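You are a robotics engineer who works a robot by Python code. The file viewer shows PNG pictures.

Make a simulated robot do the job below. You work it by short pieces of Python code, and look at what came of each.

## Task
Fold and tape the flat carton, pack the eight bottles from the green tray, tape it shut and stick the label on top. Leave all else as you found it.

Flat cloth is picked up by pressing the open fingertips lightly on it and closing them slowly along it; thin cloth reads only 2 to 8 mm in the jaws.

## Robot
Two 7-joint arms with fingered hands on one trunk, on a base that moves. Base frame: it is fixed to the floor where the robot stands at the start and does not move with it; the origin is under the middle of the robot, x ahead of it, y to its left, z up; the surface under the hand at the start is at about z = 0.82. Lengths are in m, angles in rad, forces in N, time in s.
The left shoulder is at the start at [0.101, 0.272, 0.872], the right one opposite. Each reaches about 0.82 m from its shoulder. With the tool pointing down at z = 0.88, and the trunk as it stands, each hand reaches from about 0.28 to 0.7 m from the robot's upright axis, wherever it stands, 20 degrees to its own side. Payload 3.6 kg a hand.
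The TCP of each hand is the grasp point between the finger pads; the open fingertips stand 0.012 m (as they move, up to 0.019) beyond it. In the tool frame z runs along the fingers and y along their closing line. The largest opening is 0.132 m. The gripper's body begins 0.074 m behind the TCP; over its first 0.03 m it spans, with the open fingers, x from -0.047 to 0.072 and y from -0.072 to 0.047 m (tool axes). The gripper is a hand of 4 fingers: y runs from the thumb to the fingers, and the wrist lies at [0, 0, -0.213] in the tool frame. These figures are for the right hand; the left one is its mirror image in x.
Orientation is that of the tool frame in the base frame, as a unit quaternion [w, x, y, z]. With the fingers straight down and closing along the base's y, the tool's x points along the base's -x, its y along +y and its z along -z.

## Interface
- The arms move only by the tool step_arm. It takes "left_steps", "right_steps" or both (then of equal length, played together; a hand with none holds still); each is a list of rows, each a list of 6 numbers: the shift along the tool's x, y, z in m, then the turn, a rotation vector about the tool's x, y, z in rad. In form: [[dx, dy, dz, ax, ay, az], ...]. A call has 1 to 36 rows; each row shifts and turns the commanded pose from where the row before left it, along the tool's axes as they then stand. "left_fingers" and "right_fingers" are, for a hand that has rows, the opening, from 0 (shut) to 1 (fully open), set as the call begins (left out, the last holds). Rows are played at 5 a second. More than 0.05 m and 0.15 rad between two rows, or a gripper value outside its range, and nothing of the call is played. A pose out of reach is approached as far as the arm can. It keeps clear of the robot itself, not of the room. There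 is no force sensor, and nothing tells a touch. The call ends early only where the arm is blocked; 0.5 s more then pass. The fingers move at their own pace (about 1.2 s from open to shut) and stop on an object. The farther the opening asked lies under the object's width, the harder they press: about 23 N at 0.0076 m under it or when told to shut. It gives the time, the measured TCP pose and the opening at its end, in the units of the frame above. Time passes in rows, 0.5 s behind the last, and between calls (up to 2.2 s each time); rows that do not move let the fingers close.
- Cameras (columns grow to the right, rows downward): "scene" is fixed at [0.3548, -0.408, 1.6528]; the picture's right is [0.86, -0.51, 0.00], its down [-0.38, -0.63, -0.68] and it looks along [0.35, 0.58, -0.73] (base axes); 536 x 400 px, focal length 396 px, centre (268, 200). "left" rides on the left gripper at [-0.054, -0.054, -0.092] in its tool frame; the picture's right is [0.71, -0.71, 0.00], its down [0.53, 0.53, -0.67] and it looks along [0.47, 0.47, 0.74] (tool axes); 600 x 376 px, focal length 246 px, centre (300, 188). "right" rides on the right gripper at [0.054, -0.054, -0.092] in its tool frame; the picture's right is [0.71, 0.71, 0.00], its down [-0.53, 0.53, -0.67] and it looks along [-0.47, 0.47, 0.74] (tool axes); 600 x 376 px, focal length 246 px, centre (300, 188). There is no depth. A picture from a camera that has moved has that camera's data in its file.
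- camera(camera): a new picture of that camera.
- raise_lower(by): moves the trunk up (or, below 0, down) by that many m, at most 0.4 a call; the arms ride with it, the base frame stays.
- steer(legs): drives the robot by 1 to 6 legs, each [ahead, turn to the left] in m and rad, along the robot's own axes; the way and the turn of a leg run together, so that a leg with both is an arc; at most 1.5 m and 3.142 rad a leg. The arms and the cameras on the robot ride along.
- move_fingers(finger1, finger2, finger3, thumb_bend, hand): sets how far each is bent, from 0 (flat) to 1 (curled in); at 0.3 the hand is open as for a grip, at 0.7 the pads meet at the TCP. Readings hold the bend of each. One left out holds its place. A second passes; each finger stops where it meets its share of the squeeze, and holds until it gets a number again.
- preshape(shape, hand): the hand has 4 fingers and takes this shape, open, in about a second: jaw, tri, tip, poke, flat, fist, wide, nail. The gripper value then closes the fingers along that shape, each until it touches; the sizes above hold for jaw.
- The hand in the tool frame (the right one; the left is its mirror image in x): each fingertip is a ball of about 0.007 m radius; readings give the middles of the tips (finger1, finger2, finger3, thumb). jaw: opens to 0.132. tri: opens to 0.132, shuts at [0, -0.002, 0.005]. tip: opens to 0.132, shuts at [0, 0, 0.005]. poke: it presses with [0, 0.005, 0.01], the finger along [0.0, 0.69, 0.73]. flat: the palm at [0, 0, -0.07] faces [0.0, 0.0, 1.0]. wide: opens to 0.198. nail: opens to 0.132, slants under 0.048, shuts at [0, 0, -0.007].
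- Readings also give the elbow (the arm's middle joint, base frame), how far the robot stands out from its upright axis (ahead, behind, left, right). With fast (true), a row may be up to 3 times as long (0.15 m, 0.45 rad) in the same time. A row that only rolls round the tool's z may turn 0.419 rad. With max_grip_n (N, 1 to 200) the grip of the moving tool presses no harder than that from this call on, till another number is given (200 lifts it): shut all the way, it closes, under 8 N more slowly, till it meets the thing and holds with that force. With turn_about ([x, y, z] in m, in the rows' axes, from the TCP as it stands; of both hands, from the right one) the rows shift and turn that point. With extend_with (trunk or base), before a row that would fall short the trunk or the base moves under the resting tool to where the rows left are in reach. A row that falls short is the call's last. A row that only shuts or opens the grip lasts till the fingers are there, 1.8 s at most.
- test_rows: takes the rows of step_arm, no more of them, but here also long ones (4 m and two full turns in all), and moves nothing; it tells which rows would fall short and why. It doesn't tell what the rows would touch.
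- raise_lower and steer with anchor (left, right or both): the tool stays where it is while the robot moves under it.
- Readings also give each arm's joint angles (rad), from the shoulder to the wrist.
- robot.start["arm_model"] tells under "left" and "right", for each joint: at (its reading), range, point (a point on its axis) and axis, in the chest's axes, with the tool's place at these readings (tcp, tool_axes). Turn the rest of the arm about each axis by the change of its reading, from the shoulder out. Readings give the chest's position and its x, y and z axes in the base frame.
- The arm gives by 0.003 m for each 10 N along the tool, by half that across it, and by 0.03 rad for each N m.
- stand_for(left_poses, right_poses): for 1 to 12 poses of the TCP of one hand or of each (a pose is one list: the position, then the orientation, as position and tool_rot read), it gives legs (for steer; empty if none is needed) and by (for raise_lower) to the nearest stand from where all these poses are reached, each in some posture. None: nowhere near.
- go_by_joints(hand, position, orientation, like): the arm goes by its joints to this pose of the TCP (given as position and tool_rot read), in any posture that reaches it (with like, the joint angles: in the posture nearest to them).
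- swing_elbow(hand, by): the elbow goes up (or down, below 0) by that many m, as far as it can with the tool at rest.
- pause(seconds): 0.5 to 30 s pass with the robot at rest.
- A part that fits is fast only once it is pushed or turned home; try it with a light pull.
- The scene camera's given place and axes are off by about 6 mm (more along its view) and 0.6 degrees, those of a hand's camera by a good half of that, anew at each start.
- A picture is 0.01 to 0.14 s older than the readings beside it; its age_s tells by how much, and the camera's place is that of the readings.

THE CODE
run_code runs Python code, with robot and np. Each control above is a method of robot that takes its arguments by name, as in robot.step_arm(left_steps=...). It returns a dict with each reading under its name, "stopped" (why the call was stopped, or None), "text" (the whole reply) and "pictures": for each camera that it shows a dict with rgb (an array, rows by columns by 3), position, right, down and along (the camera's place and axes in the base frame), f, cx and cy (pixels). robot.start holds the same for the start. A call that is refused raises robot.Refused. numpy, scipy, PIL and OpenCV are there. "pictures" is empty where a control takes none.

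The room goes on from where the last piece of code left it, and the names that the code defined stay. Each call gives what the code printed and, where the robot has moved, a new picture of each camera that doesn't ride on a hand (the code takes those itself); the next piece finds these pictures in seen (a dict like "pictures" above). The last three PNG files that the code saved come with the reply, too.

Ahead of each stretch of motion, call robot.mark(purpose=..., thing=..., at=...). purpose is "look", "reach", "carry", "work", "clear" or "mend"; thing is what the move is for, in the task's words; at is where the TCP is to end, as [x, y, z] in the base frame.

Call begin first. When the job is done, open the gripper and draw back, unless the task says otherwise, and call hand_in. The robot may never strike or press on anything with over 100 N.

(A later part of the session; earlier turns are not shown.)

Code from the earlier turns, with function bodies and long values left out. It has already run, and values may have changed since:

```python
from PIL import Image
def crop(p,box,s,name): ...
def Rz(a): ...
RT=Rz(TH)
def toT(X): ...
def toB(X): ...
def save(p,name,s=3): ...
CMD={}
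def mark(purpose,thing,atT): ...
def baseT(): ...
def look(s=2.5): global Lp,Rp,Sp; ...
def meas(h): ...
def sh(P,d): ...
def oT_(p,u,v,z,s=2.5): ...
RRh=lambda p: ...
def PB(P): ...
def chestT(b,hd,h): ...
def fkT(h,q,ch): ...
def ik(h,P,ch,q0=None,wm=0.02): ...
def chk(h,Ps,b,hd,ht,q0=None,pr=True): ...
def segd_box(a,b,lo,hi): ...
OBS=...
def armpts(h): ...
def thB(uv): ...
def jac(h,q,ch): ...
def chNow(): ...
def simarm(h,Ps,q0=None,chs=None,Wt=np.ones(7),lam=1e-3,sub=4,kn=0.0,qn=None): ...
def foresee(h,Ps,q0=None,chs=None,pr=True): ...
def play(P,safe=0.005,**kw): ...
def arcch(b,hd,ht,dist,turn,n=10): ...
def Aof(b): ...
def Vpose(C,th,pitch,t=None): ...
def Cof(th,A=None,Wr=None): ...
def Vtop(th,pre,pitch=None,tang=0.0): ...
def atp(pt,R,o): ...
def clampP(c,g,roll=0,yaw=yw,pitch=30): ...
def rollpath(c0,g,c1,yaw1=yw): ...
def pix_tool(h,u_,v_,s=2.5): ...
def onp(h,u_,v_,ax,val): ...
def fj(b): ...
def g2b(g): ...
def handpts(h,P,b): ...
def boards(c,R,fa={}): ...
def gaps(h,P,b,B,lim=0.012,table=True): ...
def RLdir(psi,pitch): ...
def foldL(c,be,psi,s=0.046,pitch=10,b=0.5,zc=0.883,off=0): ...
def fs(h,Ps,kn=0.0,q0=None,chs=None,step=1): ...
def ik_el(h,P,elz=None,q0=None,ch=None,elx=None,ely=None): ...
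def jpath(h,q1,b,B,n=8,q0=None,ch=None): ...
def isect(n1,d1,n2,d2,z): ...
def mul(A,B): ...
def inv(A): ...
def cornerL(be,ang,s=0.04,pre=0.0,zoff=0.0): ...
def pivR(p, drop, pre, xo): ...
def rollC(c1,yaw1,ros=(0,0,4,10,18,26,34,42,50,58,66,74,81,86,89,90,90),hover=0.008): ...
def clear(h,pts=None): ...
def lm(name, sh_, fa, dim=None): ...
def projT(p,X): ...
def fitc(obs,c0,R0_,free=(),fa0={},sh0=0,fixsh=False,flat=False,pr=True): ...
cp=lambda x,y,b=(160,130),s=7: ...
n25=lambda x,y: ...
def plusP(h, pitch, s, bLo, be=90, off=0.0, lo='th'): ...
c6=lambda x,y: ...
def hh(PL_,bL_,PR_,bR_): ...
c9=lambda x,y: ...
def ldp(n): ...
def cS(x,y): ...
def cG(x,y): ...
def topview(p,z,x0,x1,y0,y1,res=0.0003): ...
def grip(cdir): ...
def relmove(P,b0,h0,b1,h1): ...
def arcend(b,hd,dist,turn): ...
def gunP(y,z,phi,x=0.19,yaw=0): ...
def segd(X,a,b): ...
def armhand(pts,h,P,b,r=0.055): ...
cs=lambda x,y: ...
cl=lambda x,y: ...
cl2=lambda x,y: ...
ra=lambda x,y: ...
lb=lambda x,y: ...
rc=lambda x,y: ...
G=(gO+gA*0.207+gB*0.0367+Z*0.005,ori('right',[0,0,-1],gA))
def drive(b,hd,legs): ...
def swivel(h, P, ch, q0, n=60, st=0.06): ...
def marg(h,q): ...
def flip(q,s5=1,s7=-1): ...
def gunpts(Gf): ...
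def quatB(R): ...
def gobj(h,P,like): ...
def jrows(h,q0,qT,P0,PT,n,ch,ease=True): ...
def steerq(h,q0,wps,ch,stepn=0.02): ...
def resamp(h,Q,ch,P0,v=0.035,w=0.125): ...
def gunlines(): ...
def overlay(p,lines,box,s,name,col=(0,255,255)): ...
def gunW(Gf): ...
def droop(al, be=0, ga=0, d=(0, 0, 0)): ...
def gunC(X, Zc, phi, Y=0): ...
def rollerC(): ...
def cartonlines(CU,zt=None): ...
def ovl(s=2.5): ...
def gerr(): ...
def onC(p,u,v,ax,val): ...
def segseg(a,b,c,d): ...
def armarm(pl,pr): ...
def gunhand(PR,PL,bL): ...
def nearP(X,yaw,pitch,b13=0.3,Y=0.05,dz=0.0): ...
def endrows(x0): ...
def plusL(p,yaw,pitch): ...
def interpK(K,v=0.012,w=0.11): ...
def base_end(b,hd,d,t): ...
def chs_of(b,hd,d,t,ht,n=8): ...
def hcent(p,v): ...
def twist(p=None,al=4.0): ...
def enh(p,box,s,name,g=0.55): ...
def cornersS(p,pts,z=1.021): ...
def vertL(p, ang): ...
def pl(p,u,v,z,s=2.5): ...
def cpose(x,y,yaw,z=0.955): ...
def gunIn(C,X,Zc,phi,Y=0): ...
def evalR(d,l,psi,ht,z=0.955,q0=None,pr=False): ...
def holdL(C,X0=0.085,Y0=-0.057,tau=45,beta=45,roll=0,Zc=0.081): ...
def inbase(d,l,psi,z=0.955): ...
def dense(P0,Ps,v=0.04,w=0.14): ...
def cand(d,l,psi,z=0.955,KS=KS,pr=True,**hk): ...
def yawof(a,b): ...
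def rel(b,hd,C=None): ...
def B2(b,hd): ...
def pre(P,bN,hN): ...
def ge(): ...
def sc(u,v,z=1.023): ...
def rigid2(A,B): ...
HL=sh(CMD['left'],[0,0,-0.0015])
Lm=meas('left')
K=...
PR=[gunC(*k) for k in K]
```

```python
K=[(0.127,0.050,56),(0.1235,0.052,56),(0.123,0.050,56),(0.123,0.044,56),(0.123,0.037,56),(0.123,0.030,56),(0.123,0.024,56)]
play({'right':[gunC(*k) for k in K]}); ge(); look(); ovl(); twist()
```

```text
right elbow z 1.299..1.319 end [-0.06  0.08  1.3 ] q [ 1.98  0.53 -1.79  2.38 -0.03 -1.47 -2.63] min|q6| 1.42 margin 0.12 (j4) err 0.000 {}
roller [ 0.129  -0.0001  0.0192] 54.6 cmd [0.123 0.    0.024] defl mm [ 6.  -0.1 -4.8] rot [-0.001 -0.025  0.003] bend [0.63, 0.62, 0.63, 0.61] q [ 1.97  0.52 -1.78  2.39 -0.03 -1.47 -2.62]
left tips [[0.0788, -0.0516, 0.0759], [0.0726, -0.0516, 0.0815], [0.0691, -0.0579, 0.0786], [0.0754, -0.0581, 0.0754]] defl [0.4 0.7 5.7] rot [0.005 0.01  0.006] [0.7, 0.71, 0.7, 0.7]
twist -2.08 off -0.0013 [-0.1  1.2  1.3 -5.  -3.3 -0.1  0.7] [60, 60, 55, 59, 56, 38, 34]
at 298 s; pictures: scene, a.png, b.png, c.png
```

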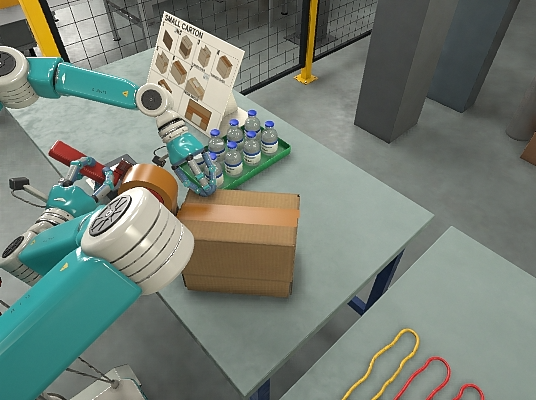

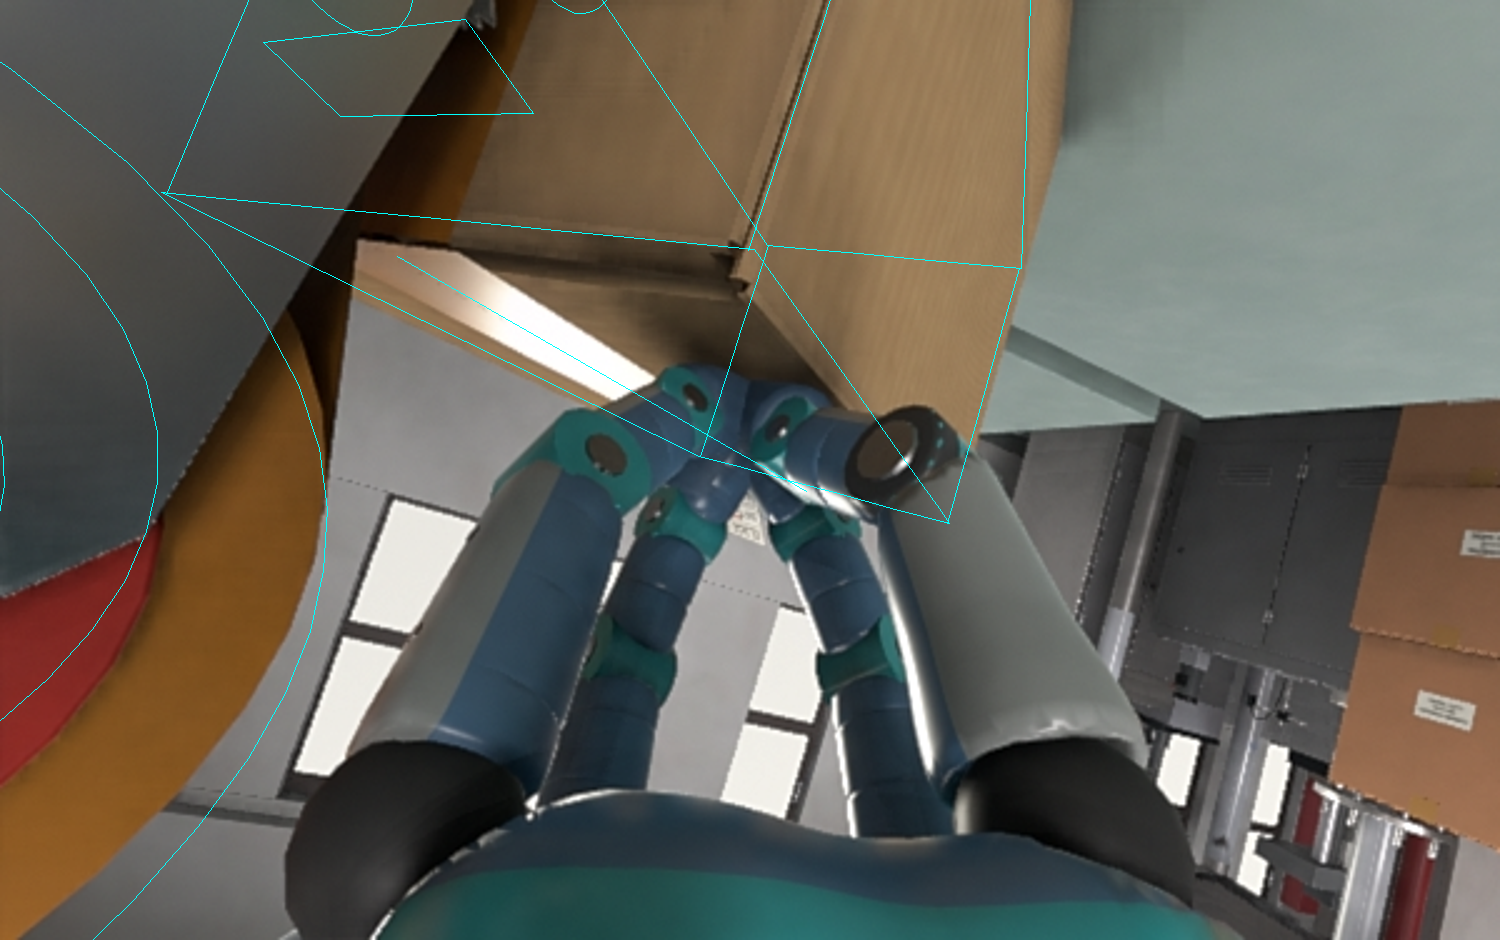

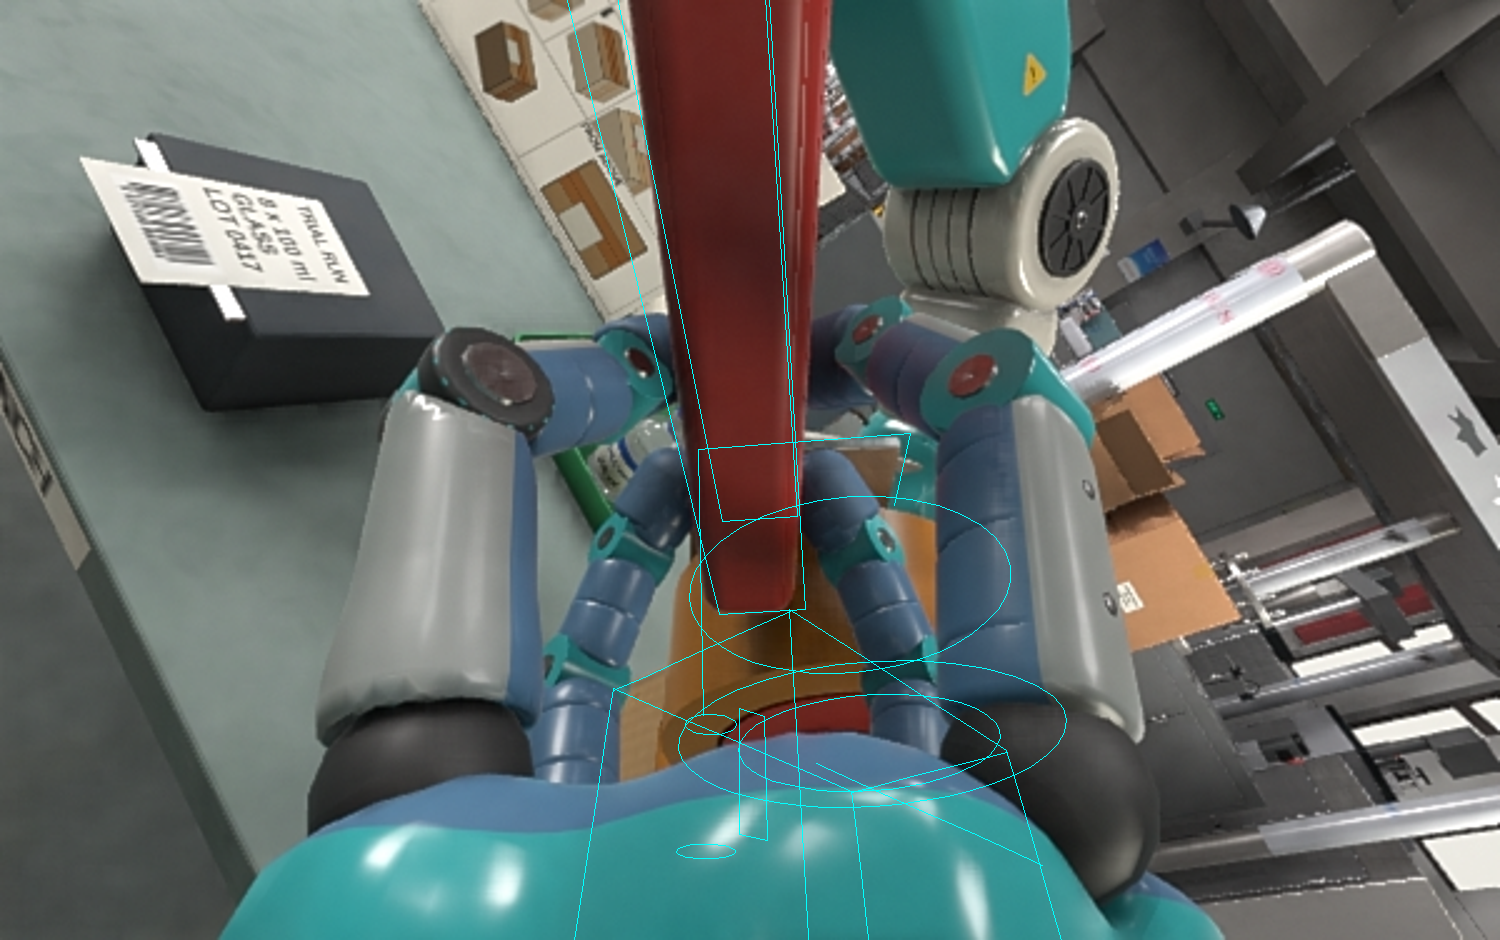

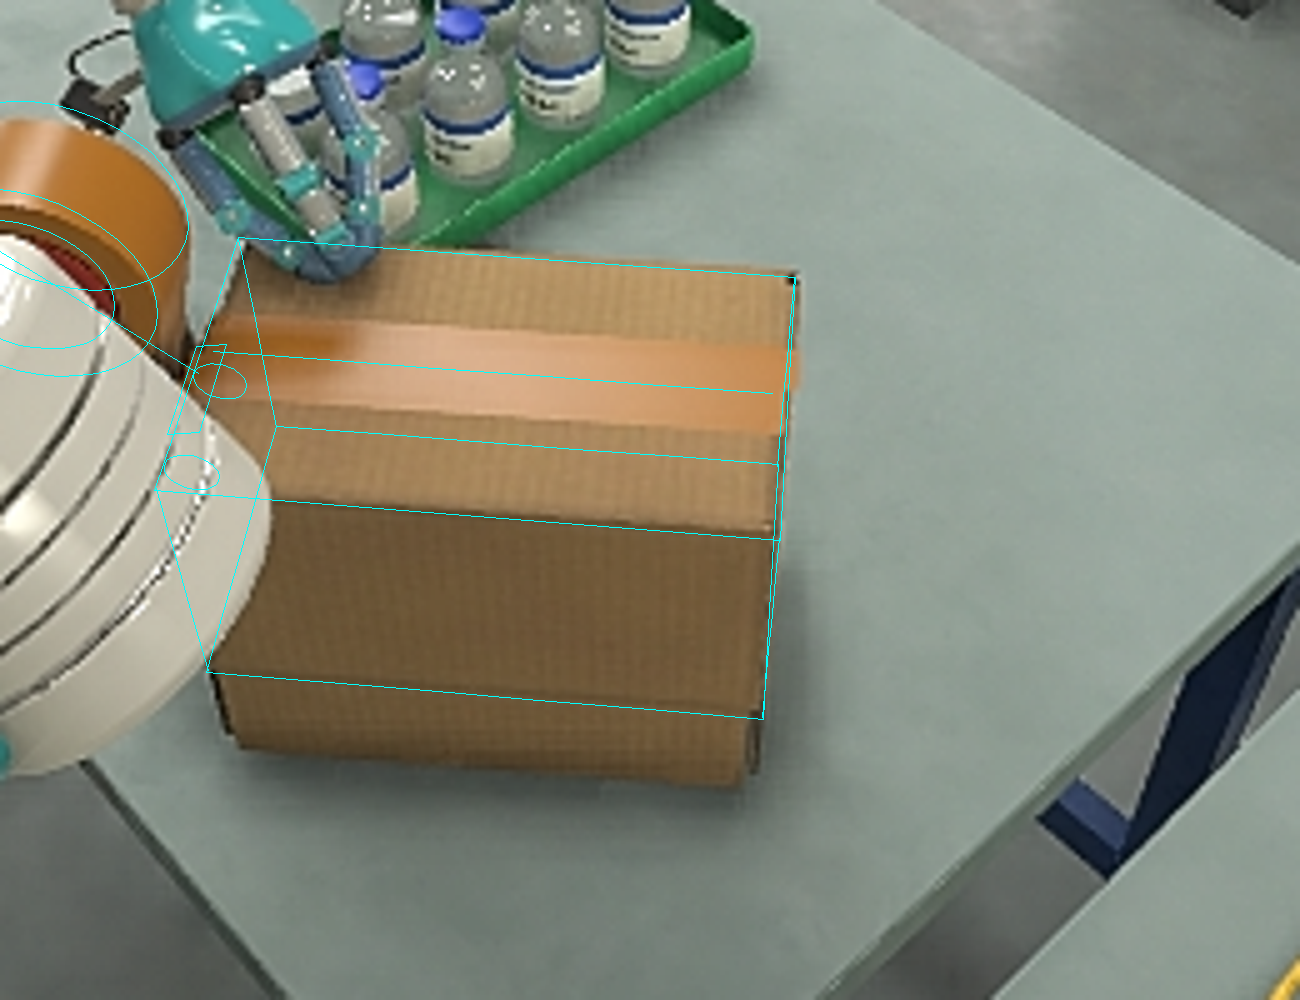

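```python
K=[(0.1235,0.023,52),(0.124,0.022,48),(0.1245,0.021,44),(0.126,0.020,41),(0.128,0.019,39),(0.134,0.015,38),(0.142,0.010,38)]
PR=[gunC(*k) for k in K]; print([gunhand(p,Lm,0.7) for p in PR[::2]])
mark('work','tape',PR[-1][0])
play({'right':PR}); ge(); look(); ovl(); twist(); crop(Lp,(60,0,330,200),5,'a.png')
```

```text
[(0.019, 'roll', 'f1.p'), (0.017, 'roll', 'f2.p'), (0.015, 'roll', 'f2.p'), (0.018, 'roll', 'f1.p')]
  right elbow z 1.292..1.300 end [-0.07  0.02  1.29] q [ 1.91  0.72 -1.68  2.4  -0.01 -1.28 -2.45] min|q6| 1.24 margin 0.11 (j4) err 0.000 {}
roller [0.1415 0.0002 0.0091] 38.4 cmd [0.142 0.    0.01 ] defl mm [-0.5  0.2 -0.9] rot [-0.     0.006 -0.002] bend [0.63, 0.62, 0.63, 0.61] q [ 1.91  0.71 -1.68  2.4  -0.   -1.3  -2.46]
left tips [[0.0783, -0.0521, 0.075], [0.0721, -0.0521, 0.0806], [0.0686, -0.0584, 0.0777], [0.0749, -0.0586, 0.0745]] defl [-0.1  0.3  4.8] rot [0.004 0.009 0.006] [0.7, 0.71, 0.7, 0.7]
twist -2.48 off -0.0008 [ 3.4  3.8 -2.9 -2.6 -1.3  0.4  0.4] [62, 60, 65, 62, 59, 38, 32]
at 301 s; pictures: scene, b.png, c.png, a.png
```

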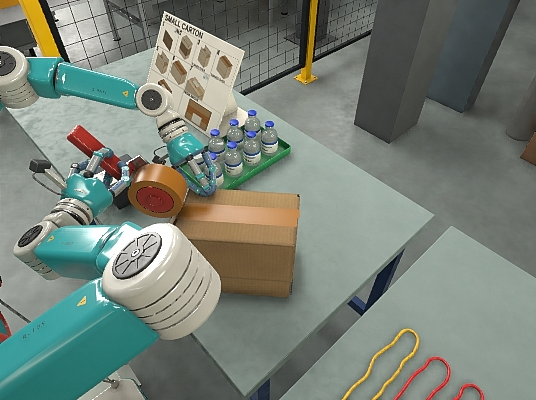

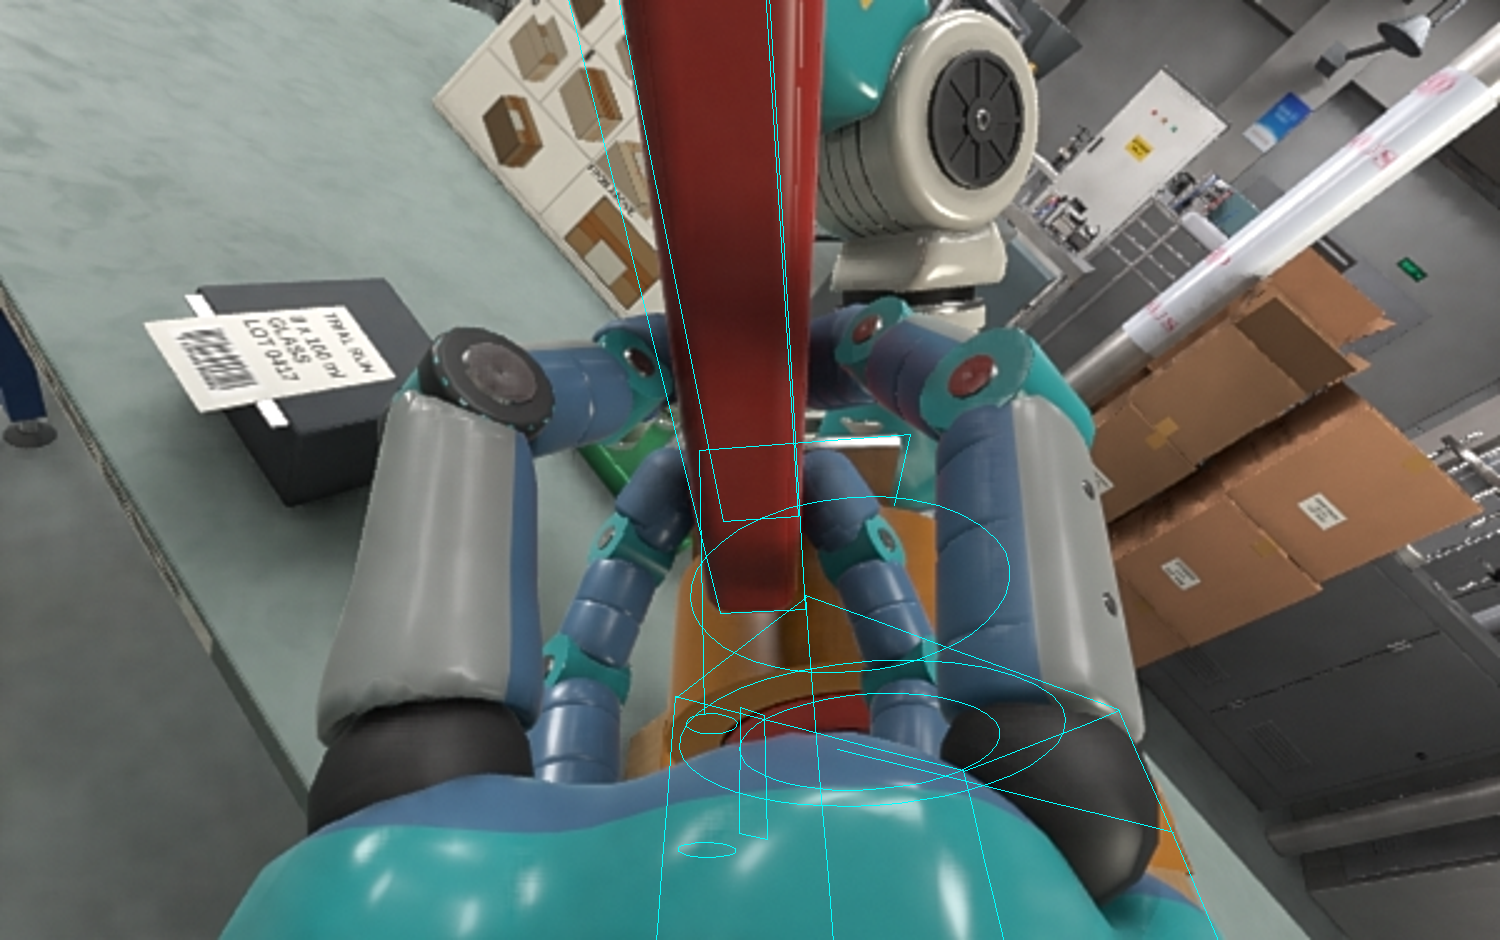

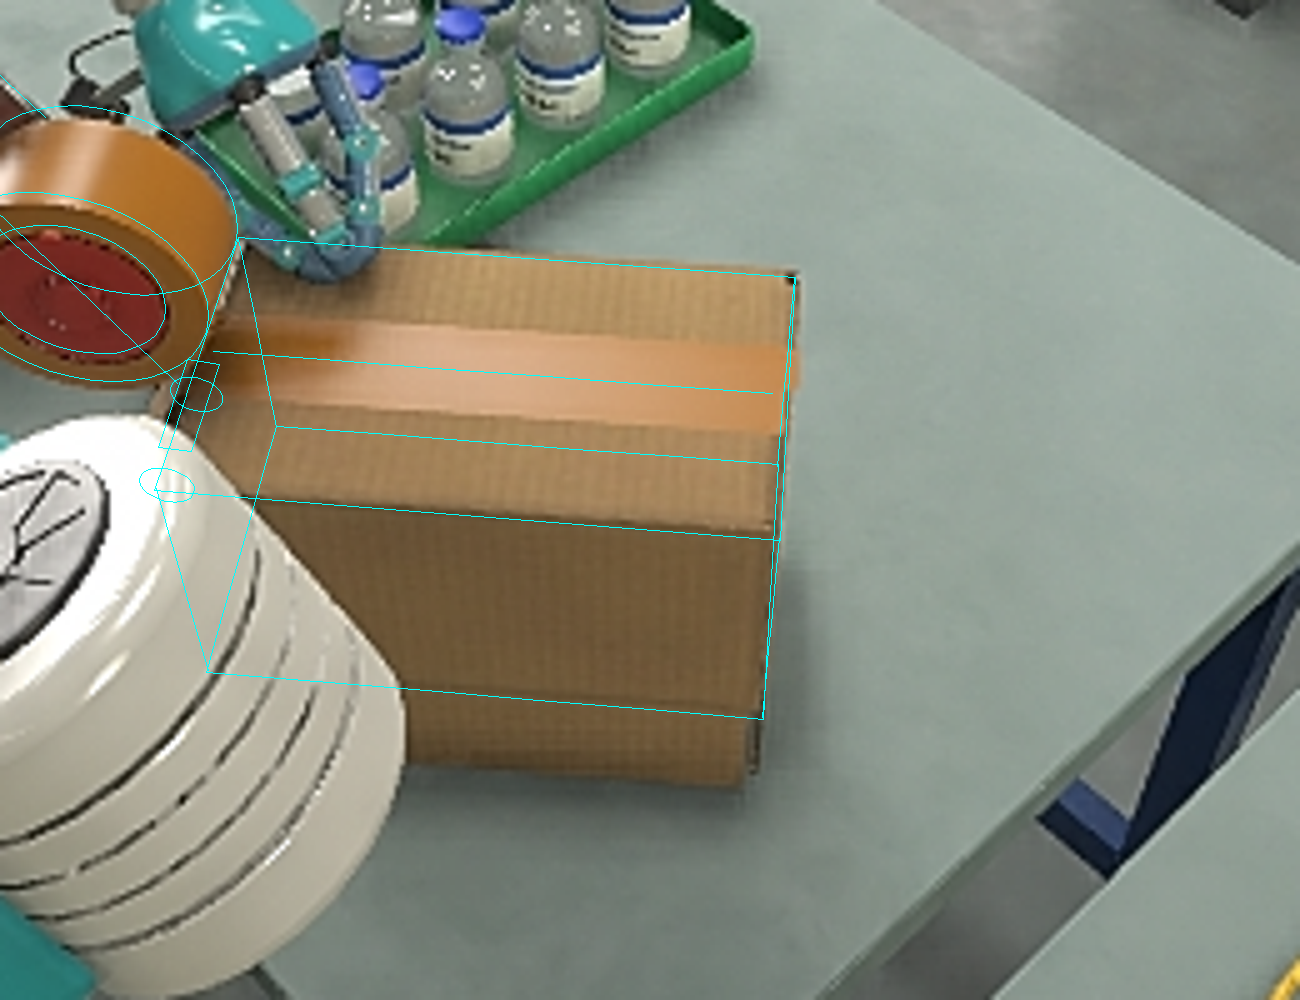

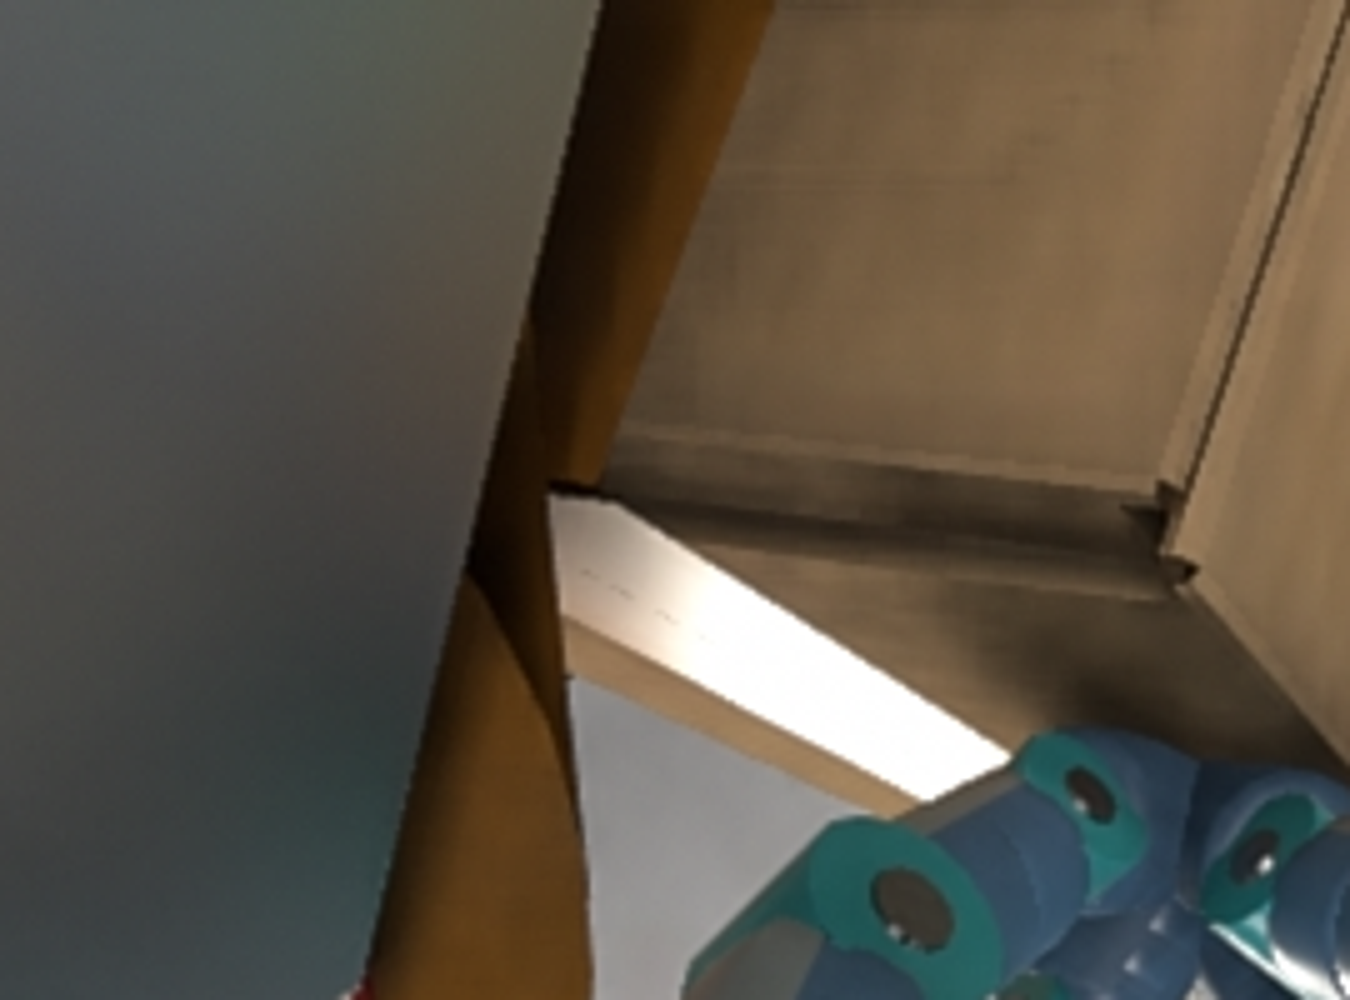

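```python
K=[(0.147,0.003,37),(0.153,-0.004,36),(0.160,-0.008,36)]
play({'right':[gunC(*k) for k in K]}); ge()
K=[(0.166,-0.002,37),(0.169,0.012,38),(0.168,0.028,38),(0.165,0.044,37),(0.162,0.056,36)]
PR=[gunC(*k) for k in K]; print([gunhand(p,Lm,0.7) for p in PR])
mark('clear','tape gun',PR[-1][0])
play({'right':PR}); ge(); look(); ovl(); save(Lp,'a.png',2.5)
```

```text
right elbow z 1.277..1.286 end [-0.06  0.03  1.28] q [ 1.87  0.66 -1.68  2.4  -0.03 -1.34 -2.43] min|q6| 1.30 margin 0.11 (j4) err 0.000 {}
roller [ 0.1593 -0.0008 -0.008 ] 36.4 cmd [ 0.16   0.    -0.008] defl mm [-0.7 -0.8  0. ] rot [-0.004  0.007 -0.003] bend [0.63, 0.62, 0.63, 0.61] q [ 1.87  0.66 -1.68  2.4  -0.03 -1.35 -2.43]
left tips [[0.0783, -0.0521, 0.075], [0.0722, -0.052, 0.0806], [0.0686, -0.0584, 0.0777], [0.0749, -0.0585, 0.0745]] defl [-0.1  0.3  4.8] rot [0.004 0.009 0.006] [0.7, 0.71, 0.7, 0.7]
[(0.02, 'roll', 'f1.p'), (0.023, 'roll', 'f1.p'), (0.028, 'roll', 'f1.p'), (0.031, 'roll', 'f1.p'), (0.033, 'blade', 'f1.p')]
  right elbow z 1.282..1.324 end [-0.08  0.02  1.32] q [ 2.01  0.75 -1.57  2.39  0.19 -1.25 -2.46] min|q6| 1.25 margin 0.11 (j4) err 0.000 {}
roller [ 0.1626 -0.      0.0554] 36.2 cmd [0.162 0.    0.056] defl mm [ 0.6 -0.  -0.6] rot [-0.     0.004 -0.001] bend [0.63, 0.61, 0.63, 0.61] q [ 2.    0.74 -1.57  2.4   0.18 -1.26 -2.47]
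left tips [[0.0784, -0.0522, 0.075], [0.0722, -0.0521, 0.0806], [0.0687, -0.0585, 0.0777], [0.075, -0.0586, 0.0745]] defl [-0.   0.2  4.8] rot [0.004 0.009 0.006] [0.7, 0.71, 0.7, 0.7]
at 304 s; pictures: scene, b.png, c.png, a.png
```

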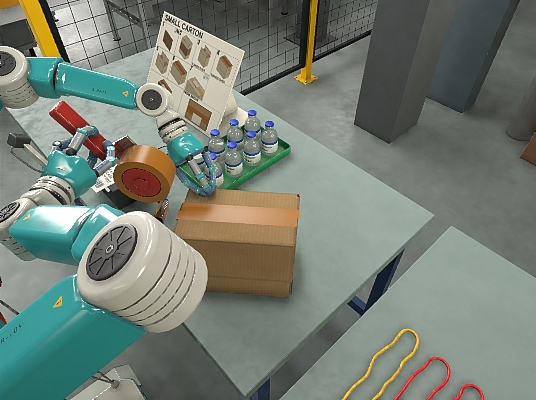

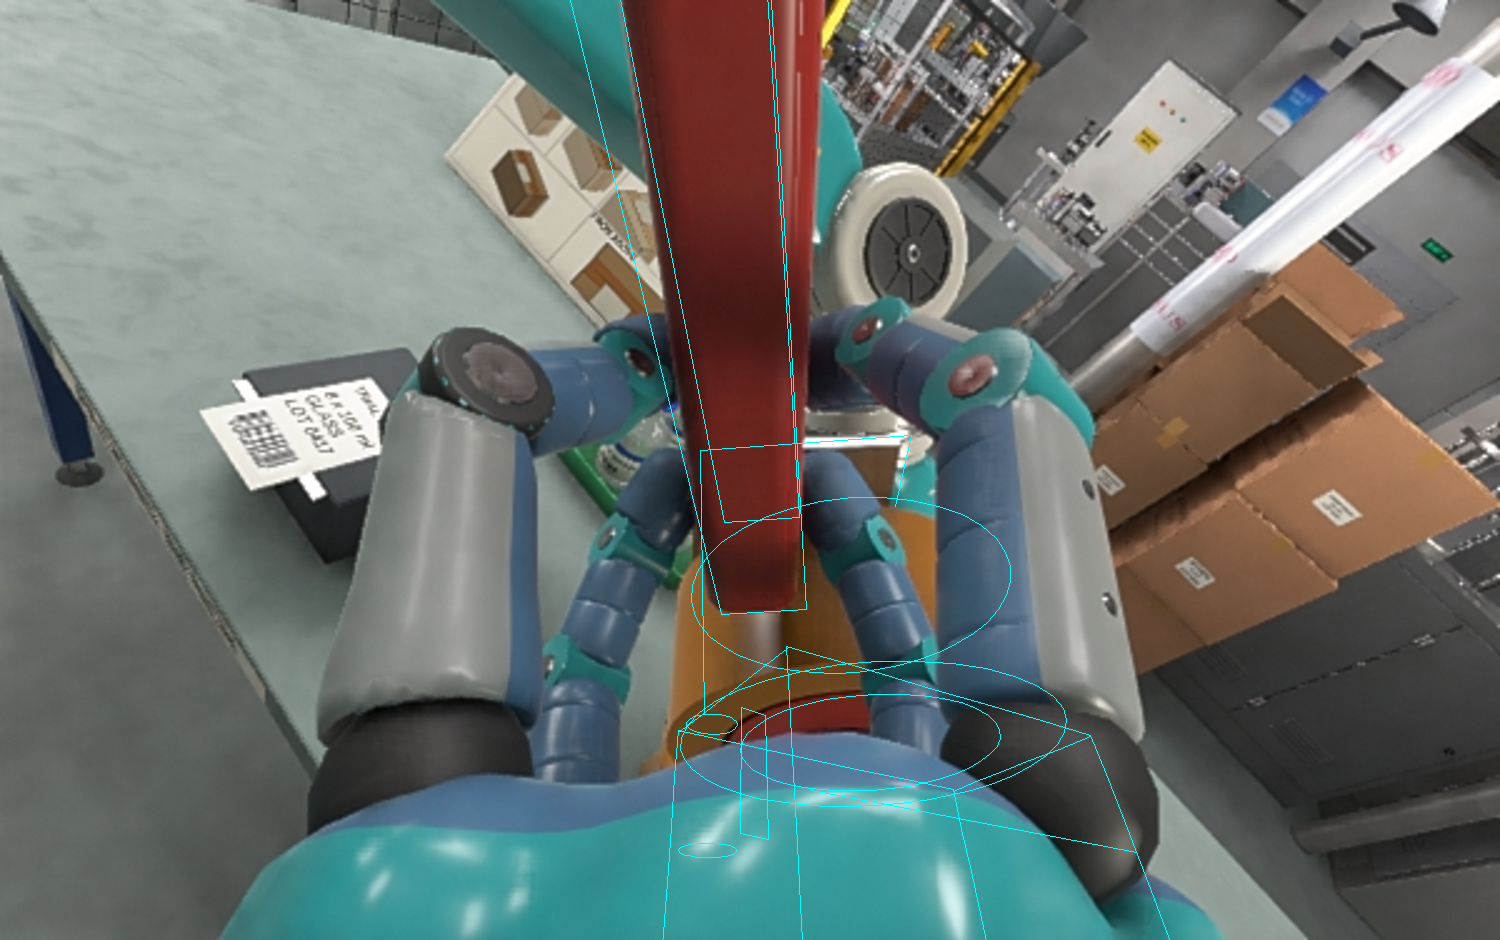

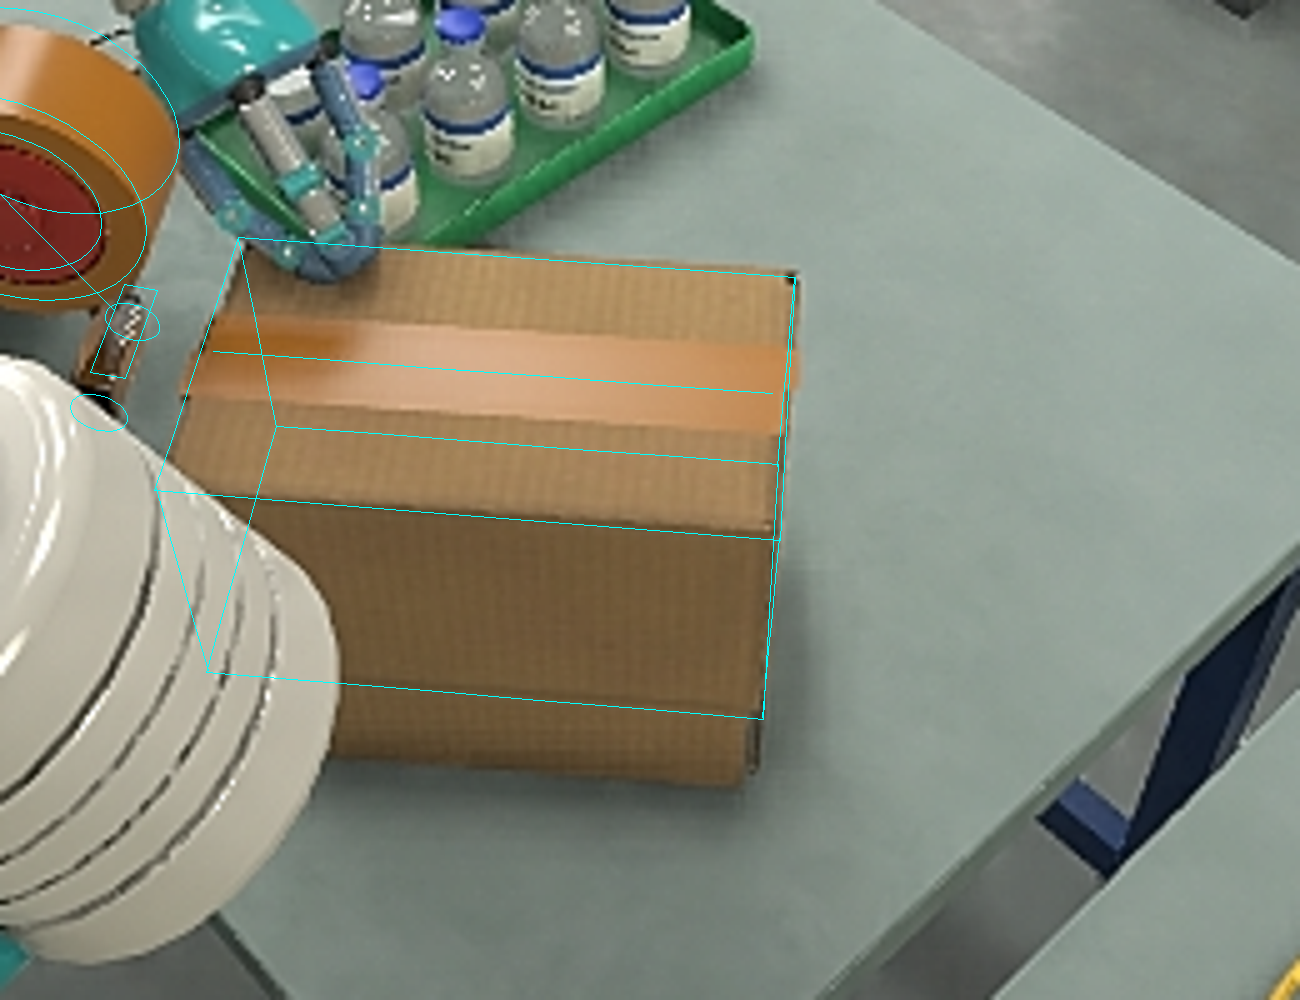

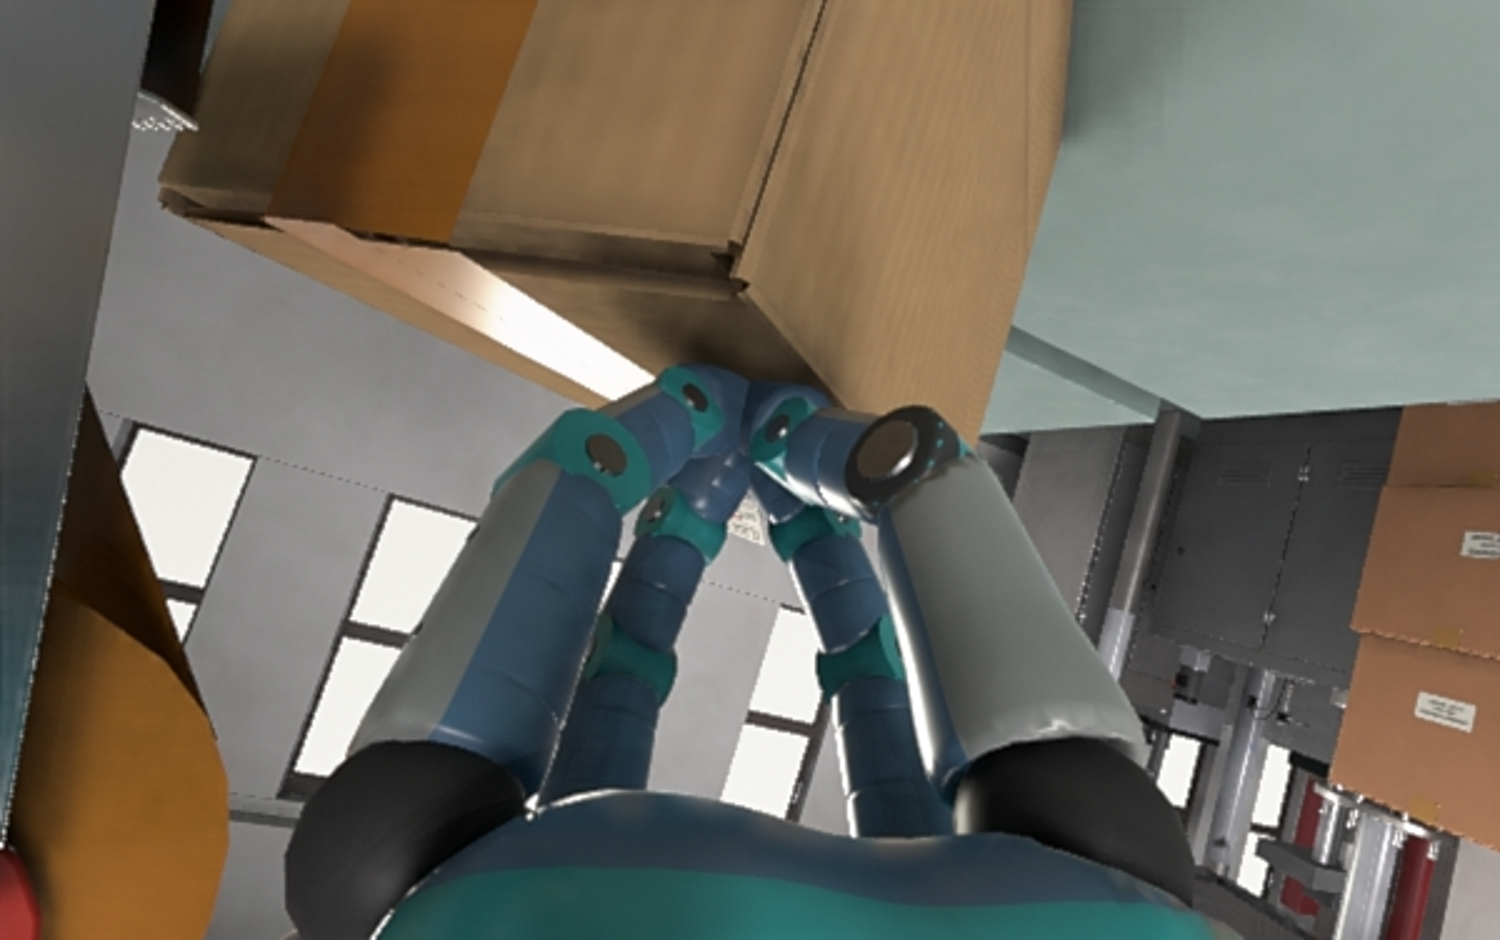

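```python
print({k:v for k,v in robot.start.items() if k not in('pictures','arm_model','text')})
print(robot.start['text'][:1500])
S0=robot.start['pictures']['scene']; im=Image.new('RGB',(1340,1000))
Image.fromarray(S0['rgb']).resize((1340,1000),Image.BICUBIC).save('a.png')
crop(Sp,(0,250,330,400),4.5,'b.png'); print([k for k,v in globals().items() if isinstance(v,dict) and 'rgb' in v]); print(OBS)
```

```text
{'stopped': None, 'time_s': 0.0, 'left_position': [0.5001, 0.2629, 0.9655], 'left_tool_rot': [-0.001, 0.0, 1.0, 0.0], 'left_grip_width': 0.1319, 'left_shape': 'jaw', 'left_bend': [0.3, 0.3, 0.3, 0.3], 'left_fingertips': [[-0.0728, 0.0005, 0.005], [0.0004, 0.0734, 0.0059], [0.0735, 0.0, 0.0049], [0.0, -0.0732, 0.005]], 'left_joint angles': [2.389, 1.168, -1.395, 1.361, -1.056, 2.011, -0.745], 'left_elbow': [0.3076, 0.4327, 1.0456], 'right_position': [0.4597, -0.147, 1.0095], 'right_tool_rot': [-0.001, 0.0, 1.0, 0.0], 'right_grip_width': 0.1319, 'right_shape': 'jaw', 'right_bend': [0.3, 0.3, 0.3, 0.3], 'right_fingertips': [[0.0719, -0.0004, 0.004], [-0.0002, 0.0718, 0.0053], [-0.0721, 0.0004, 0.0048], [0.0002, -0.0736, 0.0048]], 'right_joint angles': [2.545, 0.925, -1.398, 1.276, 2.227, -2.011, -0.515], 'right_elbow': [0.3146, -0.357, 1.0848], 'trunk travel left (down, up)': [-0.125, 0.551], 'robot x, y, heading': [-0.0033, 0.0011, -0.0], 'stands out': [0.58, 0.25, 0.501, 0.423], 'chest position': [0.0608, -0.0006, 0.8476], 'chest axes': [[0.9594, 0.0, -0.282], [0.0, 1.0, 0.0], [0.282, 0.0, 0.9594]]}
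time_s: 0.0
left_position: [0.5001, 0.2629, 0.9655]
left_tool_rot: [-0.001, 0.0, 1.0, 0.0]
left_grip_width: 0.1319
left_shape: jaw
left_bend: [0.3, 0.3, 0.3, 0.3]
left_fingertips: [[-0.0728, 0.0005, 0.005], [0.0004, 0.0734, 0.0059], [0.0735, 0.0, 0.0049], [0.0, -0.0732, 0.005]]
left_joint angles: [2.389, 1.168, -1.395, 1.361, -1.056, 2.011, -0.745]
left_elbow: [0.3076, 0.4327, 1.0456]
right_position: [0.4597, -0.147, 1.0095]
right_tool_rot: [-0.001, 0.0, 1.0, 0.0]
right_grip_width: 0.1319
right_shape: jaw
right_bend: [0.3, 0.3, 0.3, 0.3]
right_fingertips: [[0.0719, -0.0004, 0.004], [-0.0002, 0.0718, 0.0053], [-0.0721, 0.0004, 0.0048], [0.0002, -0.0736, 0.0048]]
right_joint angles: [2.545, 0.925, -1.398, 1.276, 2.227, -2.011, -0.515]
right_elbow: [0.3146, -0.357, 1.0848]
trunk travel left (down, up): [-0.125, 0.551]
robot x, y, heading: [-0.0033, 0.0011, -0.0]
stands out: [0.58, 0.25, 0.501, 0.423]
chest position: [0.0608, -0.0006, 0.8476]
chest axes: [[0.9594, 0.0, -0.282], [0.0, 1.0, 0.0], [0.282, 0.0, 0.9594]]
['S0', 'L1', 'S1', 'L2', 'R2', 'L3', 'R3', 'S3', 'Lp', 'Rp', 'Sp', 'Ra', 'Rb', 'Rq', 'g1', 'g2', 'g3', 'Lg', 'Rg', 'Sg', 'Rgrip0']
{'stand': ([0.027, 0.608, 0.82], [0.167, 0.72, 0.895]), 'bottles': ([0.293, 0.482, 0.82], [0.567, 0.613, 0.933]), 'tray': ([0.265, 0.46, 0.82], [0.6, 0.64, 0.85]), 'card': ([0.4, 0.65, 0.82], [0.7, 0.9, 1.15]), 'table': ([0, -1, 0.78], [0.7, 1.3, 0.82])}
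at 304 s; pictures: a.png, b.png
```

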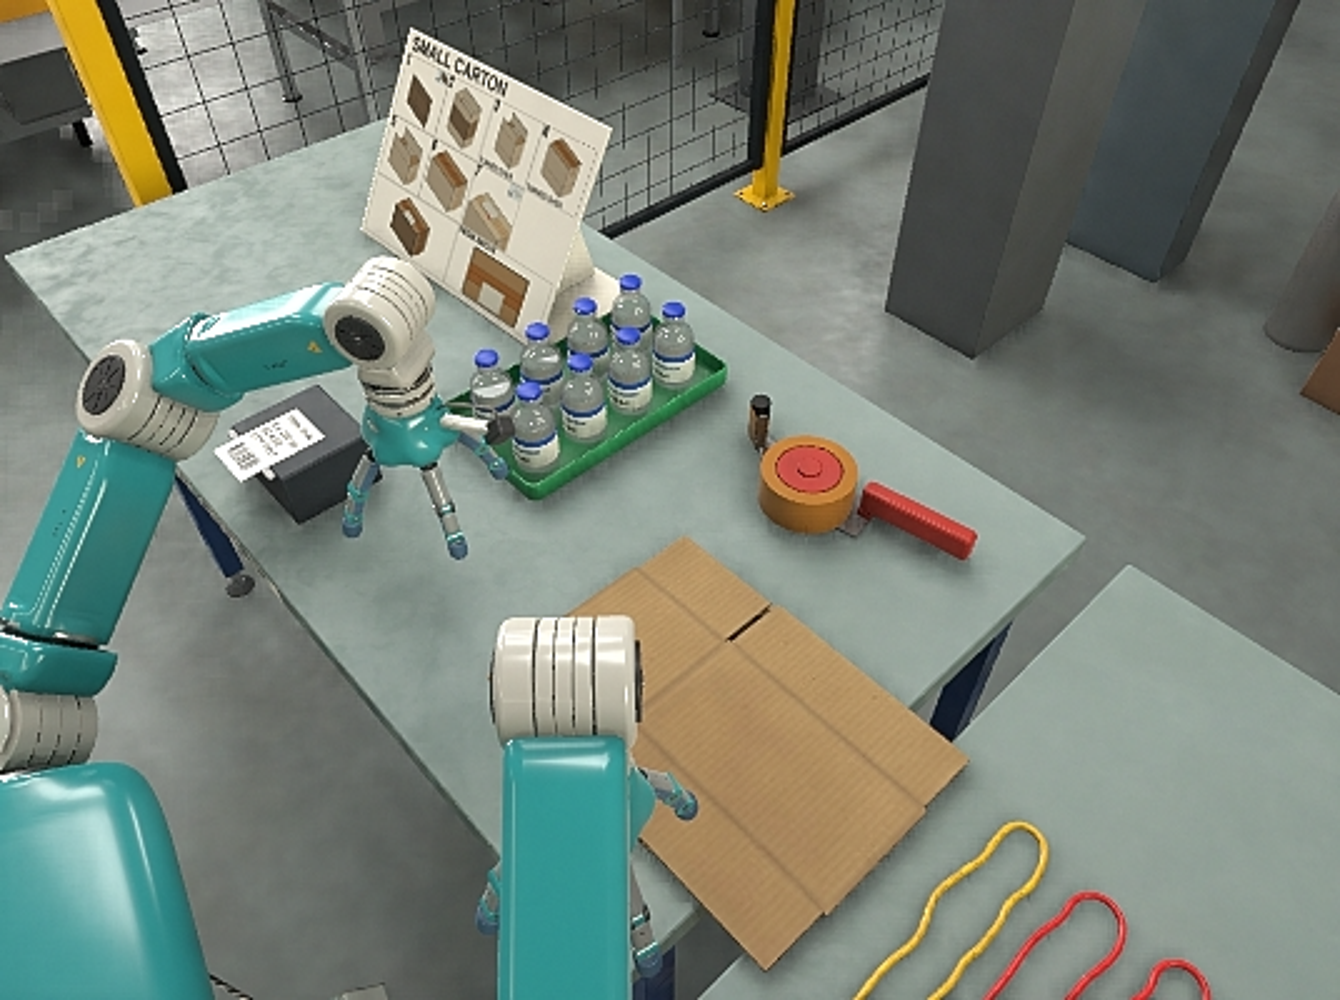

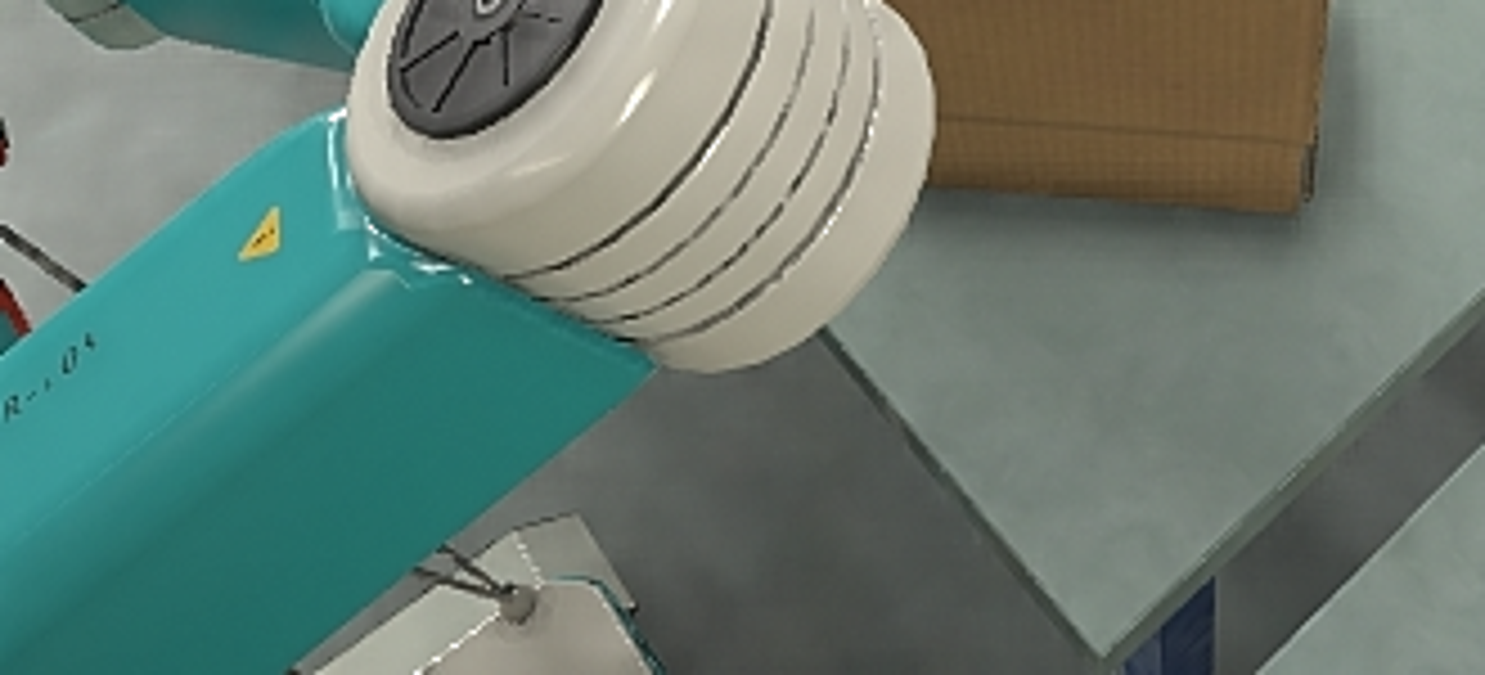

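```python
b,hd=baseT()
def inB(X): return np.round(Rz(-hd)@(X-np.array([*b,0])),3)
for nm,(u,v) in dict(corner=(577,515),c2=(637,608),ball=(515,603),top1=(598,582),top0=(445,585)).items():
    print(nm,[inB(oT_(Sp,u/4.5,250+v/4.5,z,1)).tolist() for z in (0.05,0.15,0.25,0.35)])
for u,v in ((1215,578),(1215,675),(1160,675),(1125,675)): print([np.round(oT_(Sp,u/4.5,250+v/4.5,z,1),3).tolist() for z in (0.78,0.72,0.66)])
print(oT_(Sp,238/2.5,585/2.5,0.01,1),oT_(Rp,80,475,0.01),toT(Sp['position']))
for nm in ['L1','L2','R2','L3','R3','Ra','Rb','Rq','Lg','Rg','g1','g2','g3']: p=globals()[nm]; print(nm,np.round(toT(p['position']),2),np.round(RT.T@np.array(p['along']),2))
r=robot.stand_for(right_poses=[list(toB(G[0]))+[0,0,1,0]]); print(r['text'])
```

```text
corner [[0.249, 0.235, 0.05], [0.25, 0.185, 0.15], [0.251, 0.134, 0.25], [0.252, 0.083, 0.35]]
c2 [[0.25, 0.13, 0.05], [0.251, 0.086, 0.15], [0.252, 0.042, 0.25], [0.253, -0.002, 0.35]]
ball [[0.174, 0.203, 0.05], [0.179, 0.154, 0.15], [0.185, 0.105, 0.25], [0.191, 0.056, 0.35]]
top1 [[0.235, 0.172, 0.05], [0.237, 0.125, 0.15], [0.239, 0.078, 0.25], [0.241, 0.031, 0.35]]
top0 [[0.135, 0.256, 0.05], [0.143, 0.204, 0.15], [0.151, 0.152, 0.25], [0.16, 0.1, 0.35]]
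[[0.069, 0.001, 0.78], [0.084, 0.016, 0.72], [0.098, 0.03, 0.66]]
[[0.041, -0.03, 0.78], [0.053, -0.017, 0.72], [0.065, -0.005, 0.66]]
[[0.022, -0.013, 0.78], [0.033, 0.001, 0.72], [0.044, 0.014, 0.66]]
[[0.01, -0.002, 0.78], [0.021, 0.012, 0.72], [0.031, 0.027, 0.66]]
[0.0757 1.3435 0.01  ] [0.076  1.3394 0.01  ] [-0.138  -0.2111  1.6495]
L1 [0.17 0.35 1.31] [-0.37  0.55 -0.75]
L2 [0.35 0.6  1.3 ] [-0.49  0.45 -0.74]
R2 [0.22 0.18 1.35] [ 0.46  0.48 -0.75]
L3 [0.28 0.42 0.92] [-0.56 -0.68 -0.48]
R3 [ 0.15 -0.14  0.95] [ 0.67  0.31 -0.68]
Ra [0.07 0.06 0.92] [ 0.15  0.67 -0.73]
Rb [0.03 0.06 0.92] [ 0.44  0.67 -0.6 ]
Rq [0.05 0.06 0.93] [ 0.44  0.67 -0.6 ]
Lg [0.2  0.57 1.17] [ 0.79 -0.41 -0.45]
Rg [0.55 0.14 1.17] [-0.16  0.65 -0.74]
g1 [0.22 0.18 1.35] [ 0.46  0.49 -0.75]
g2 [0.07 0.06 0.96] [ 0.25  0.67 -0.7 ]
g3 [0.12 0.02 0.89] [-0.02  0.97 -0.25]
legs: [[0.0, -0.588], [0.2704, 0.0], [0.0, 1.635]]
by: 0.0
at 304 s; pictures: scene
```

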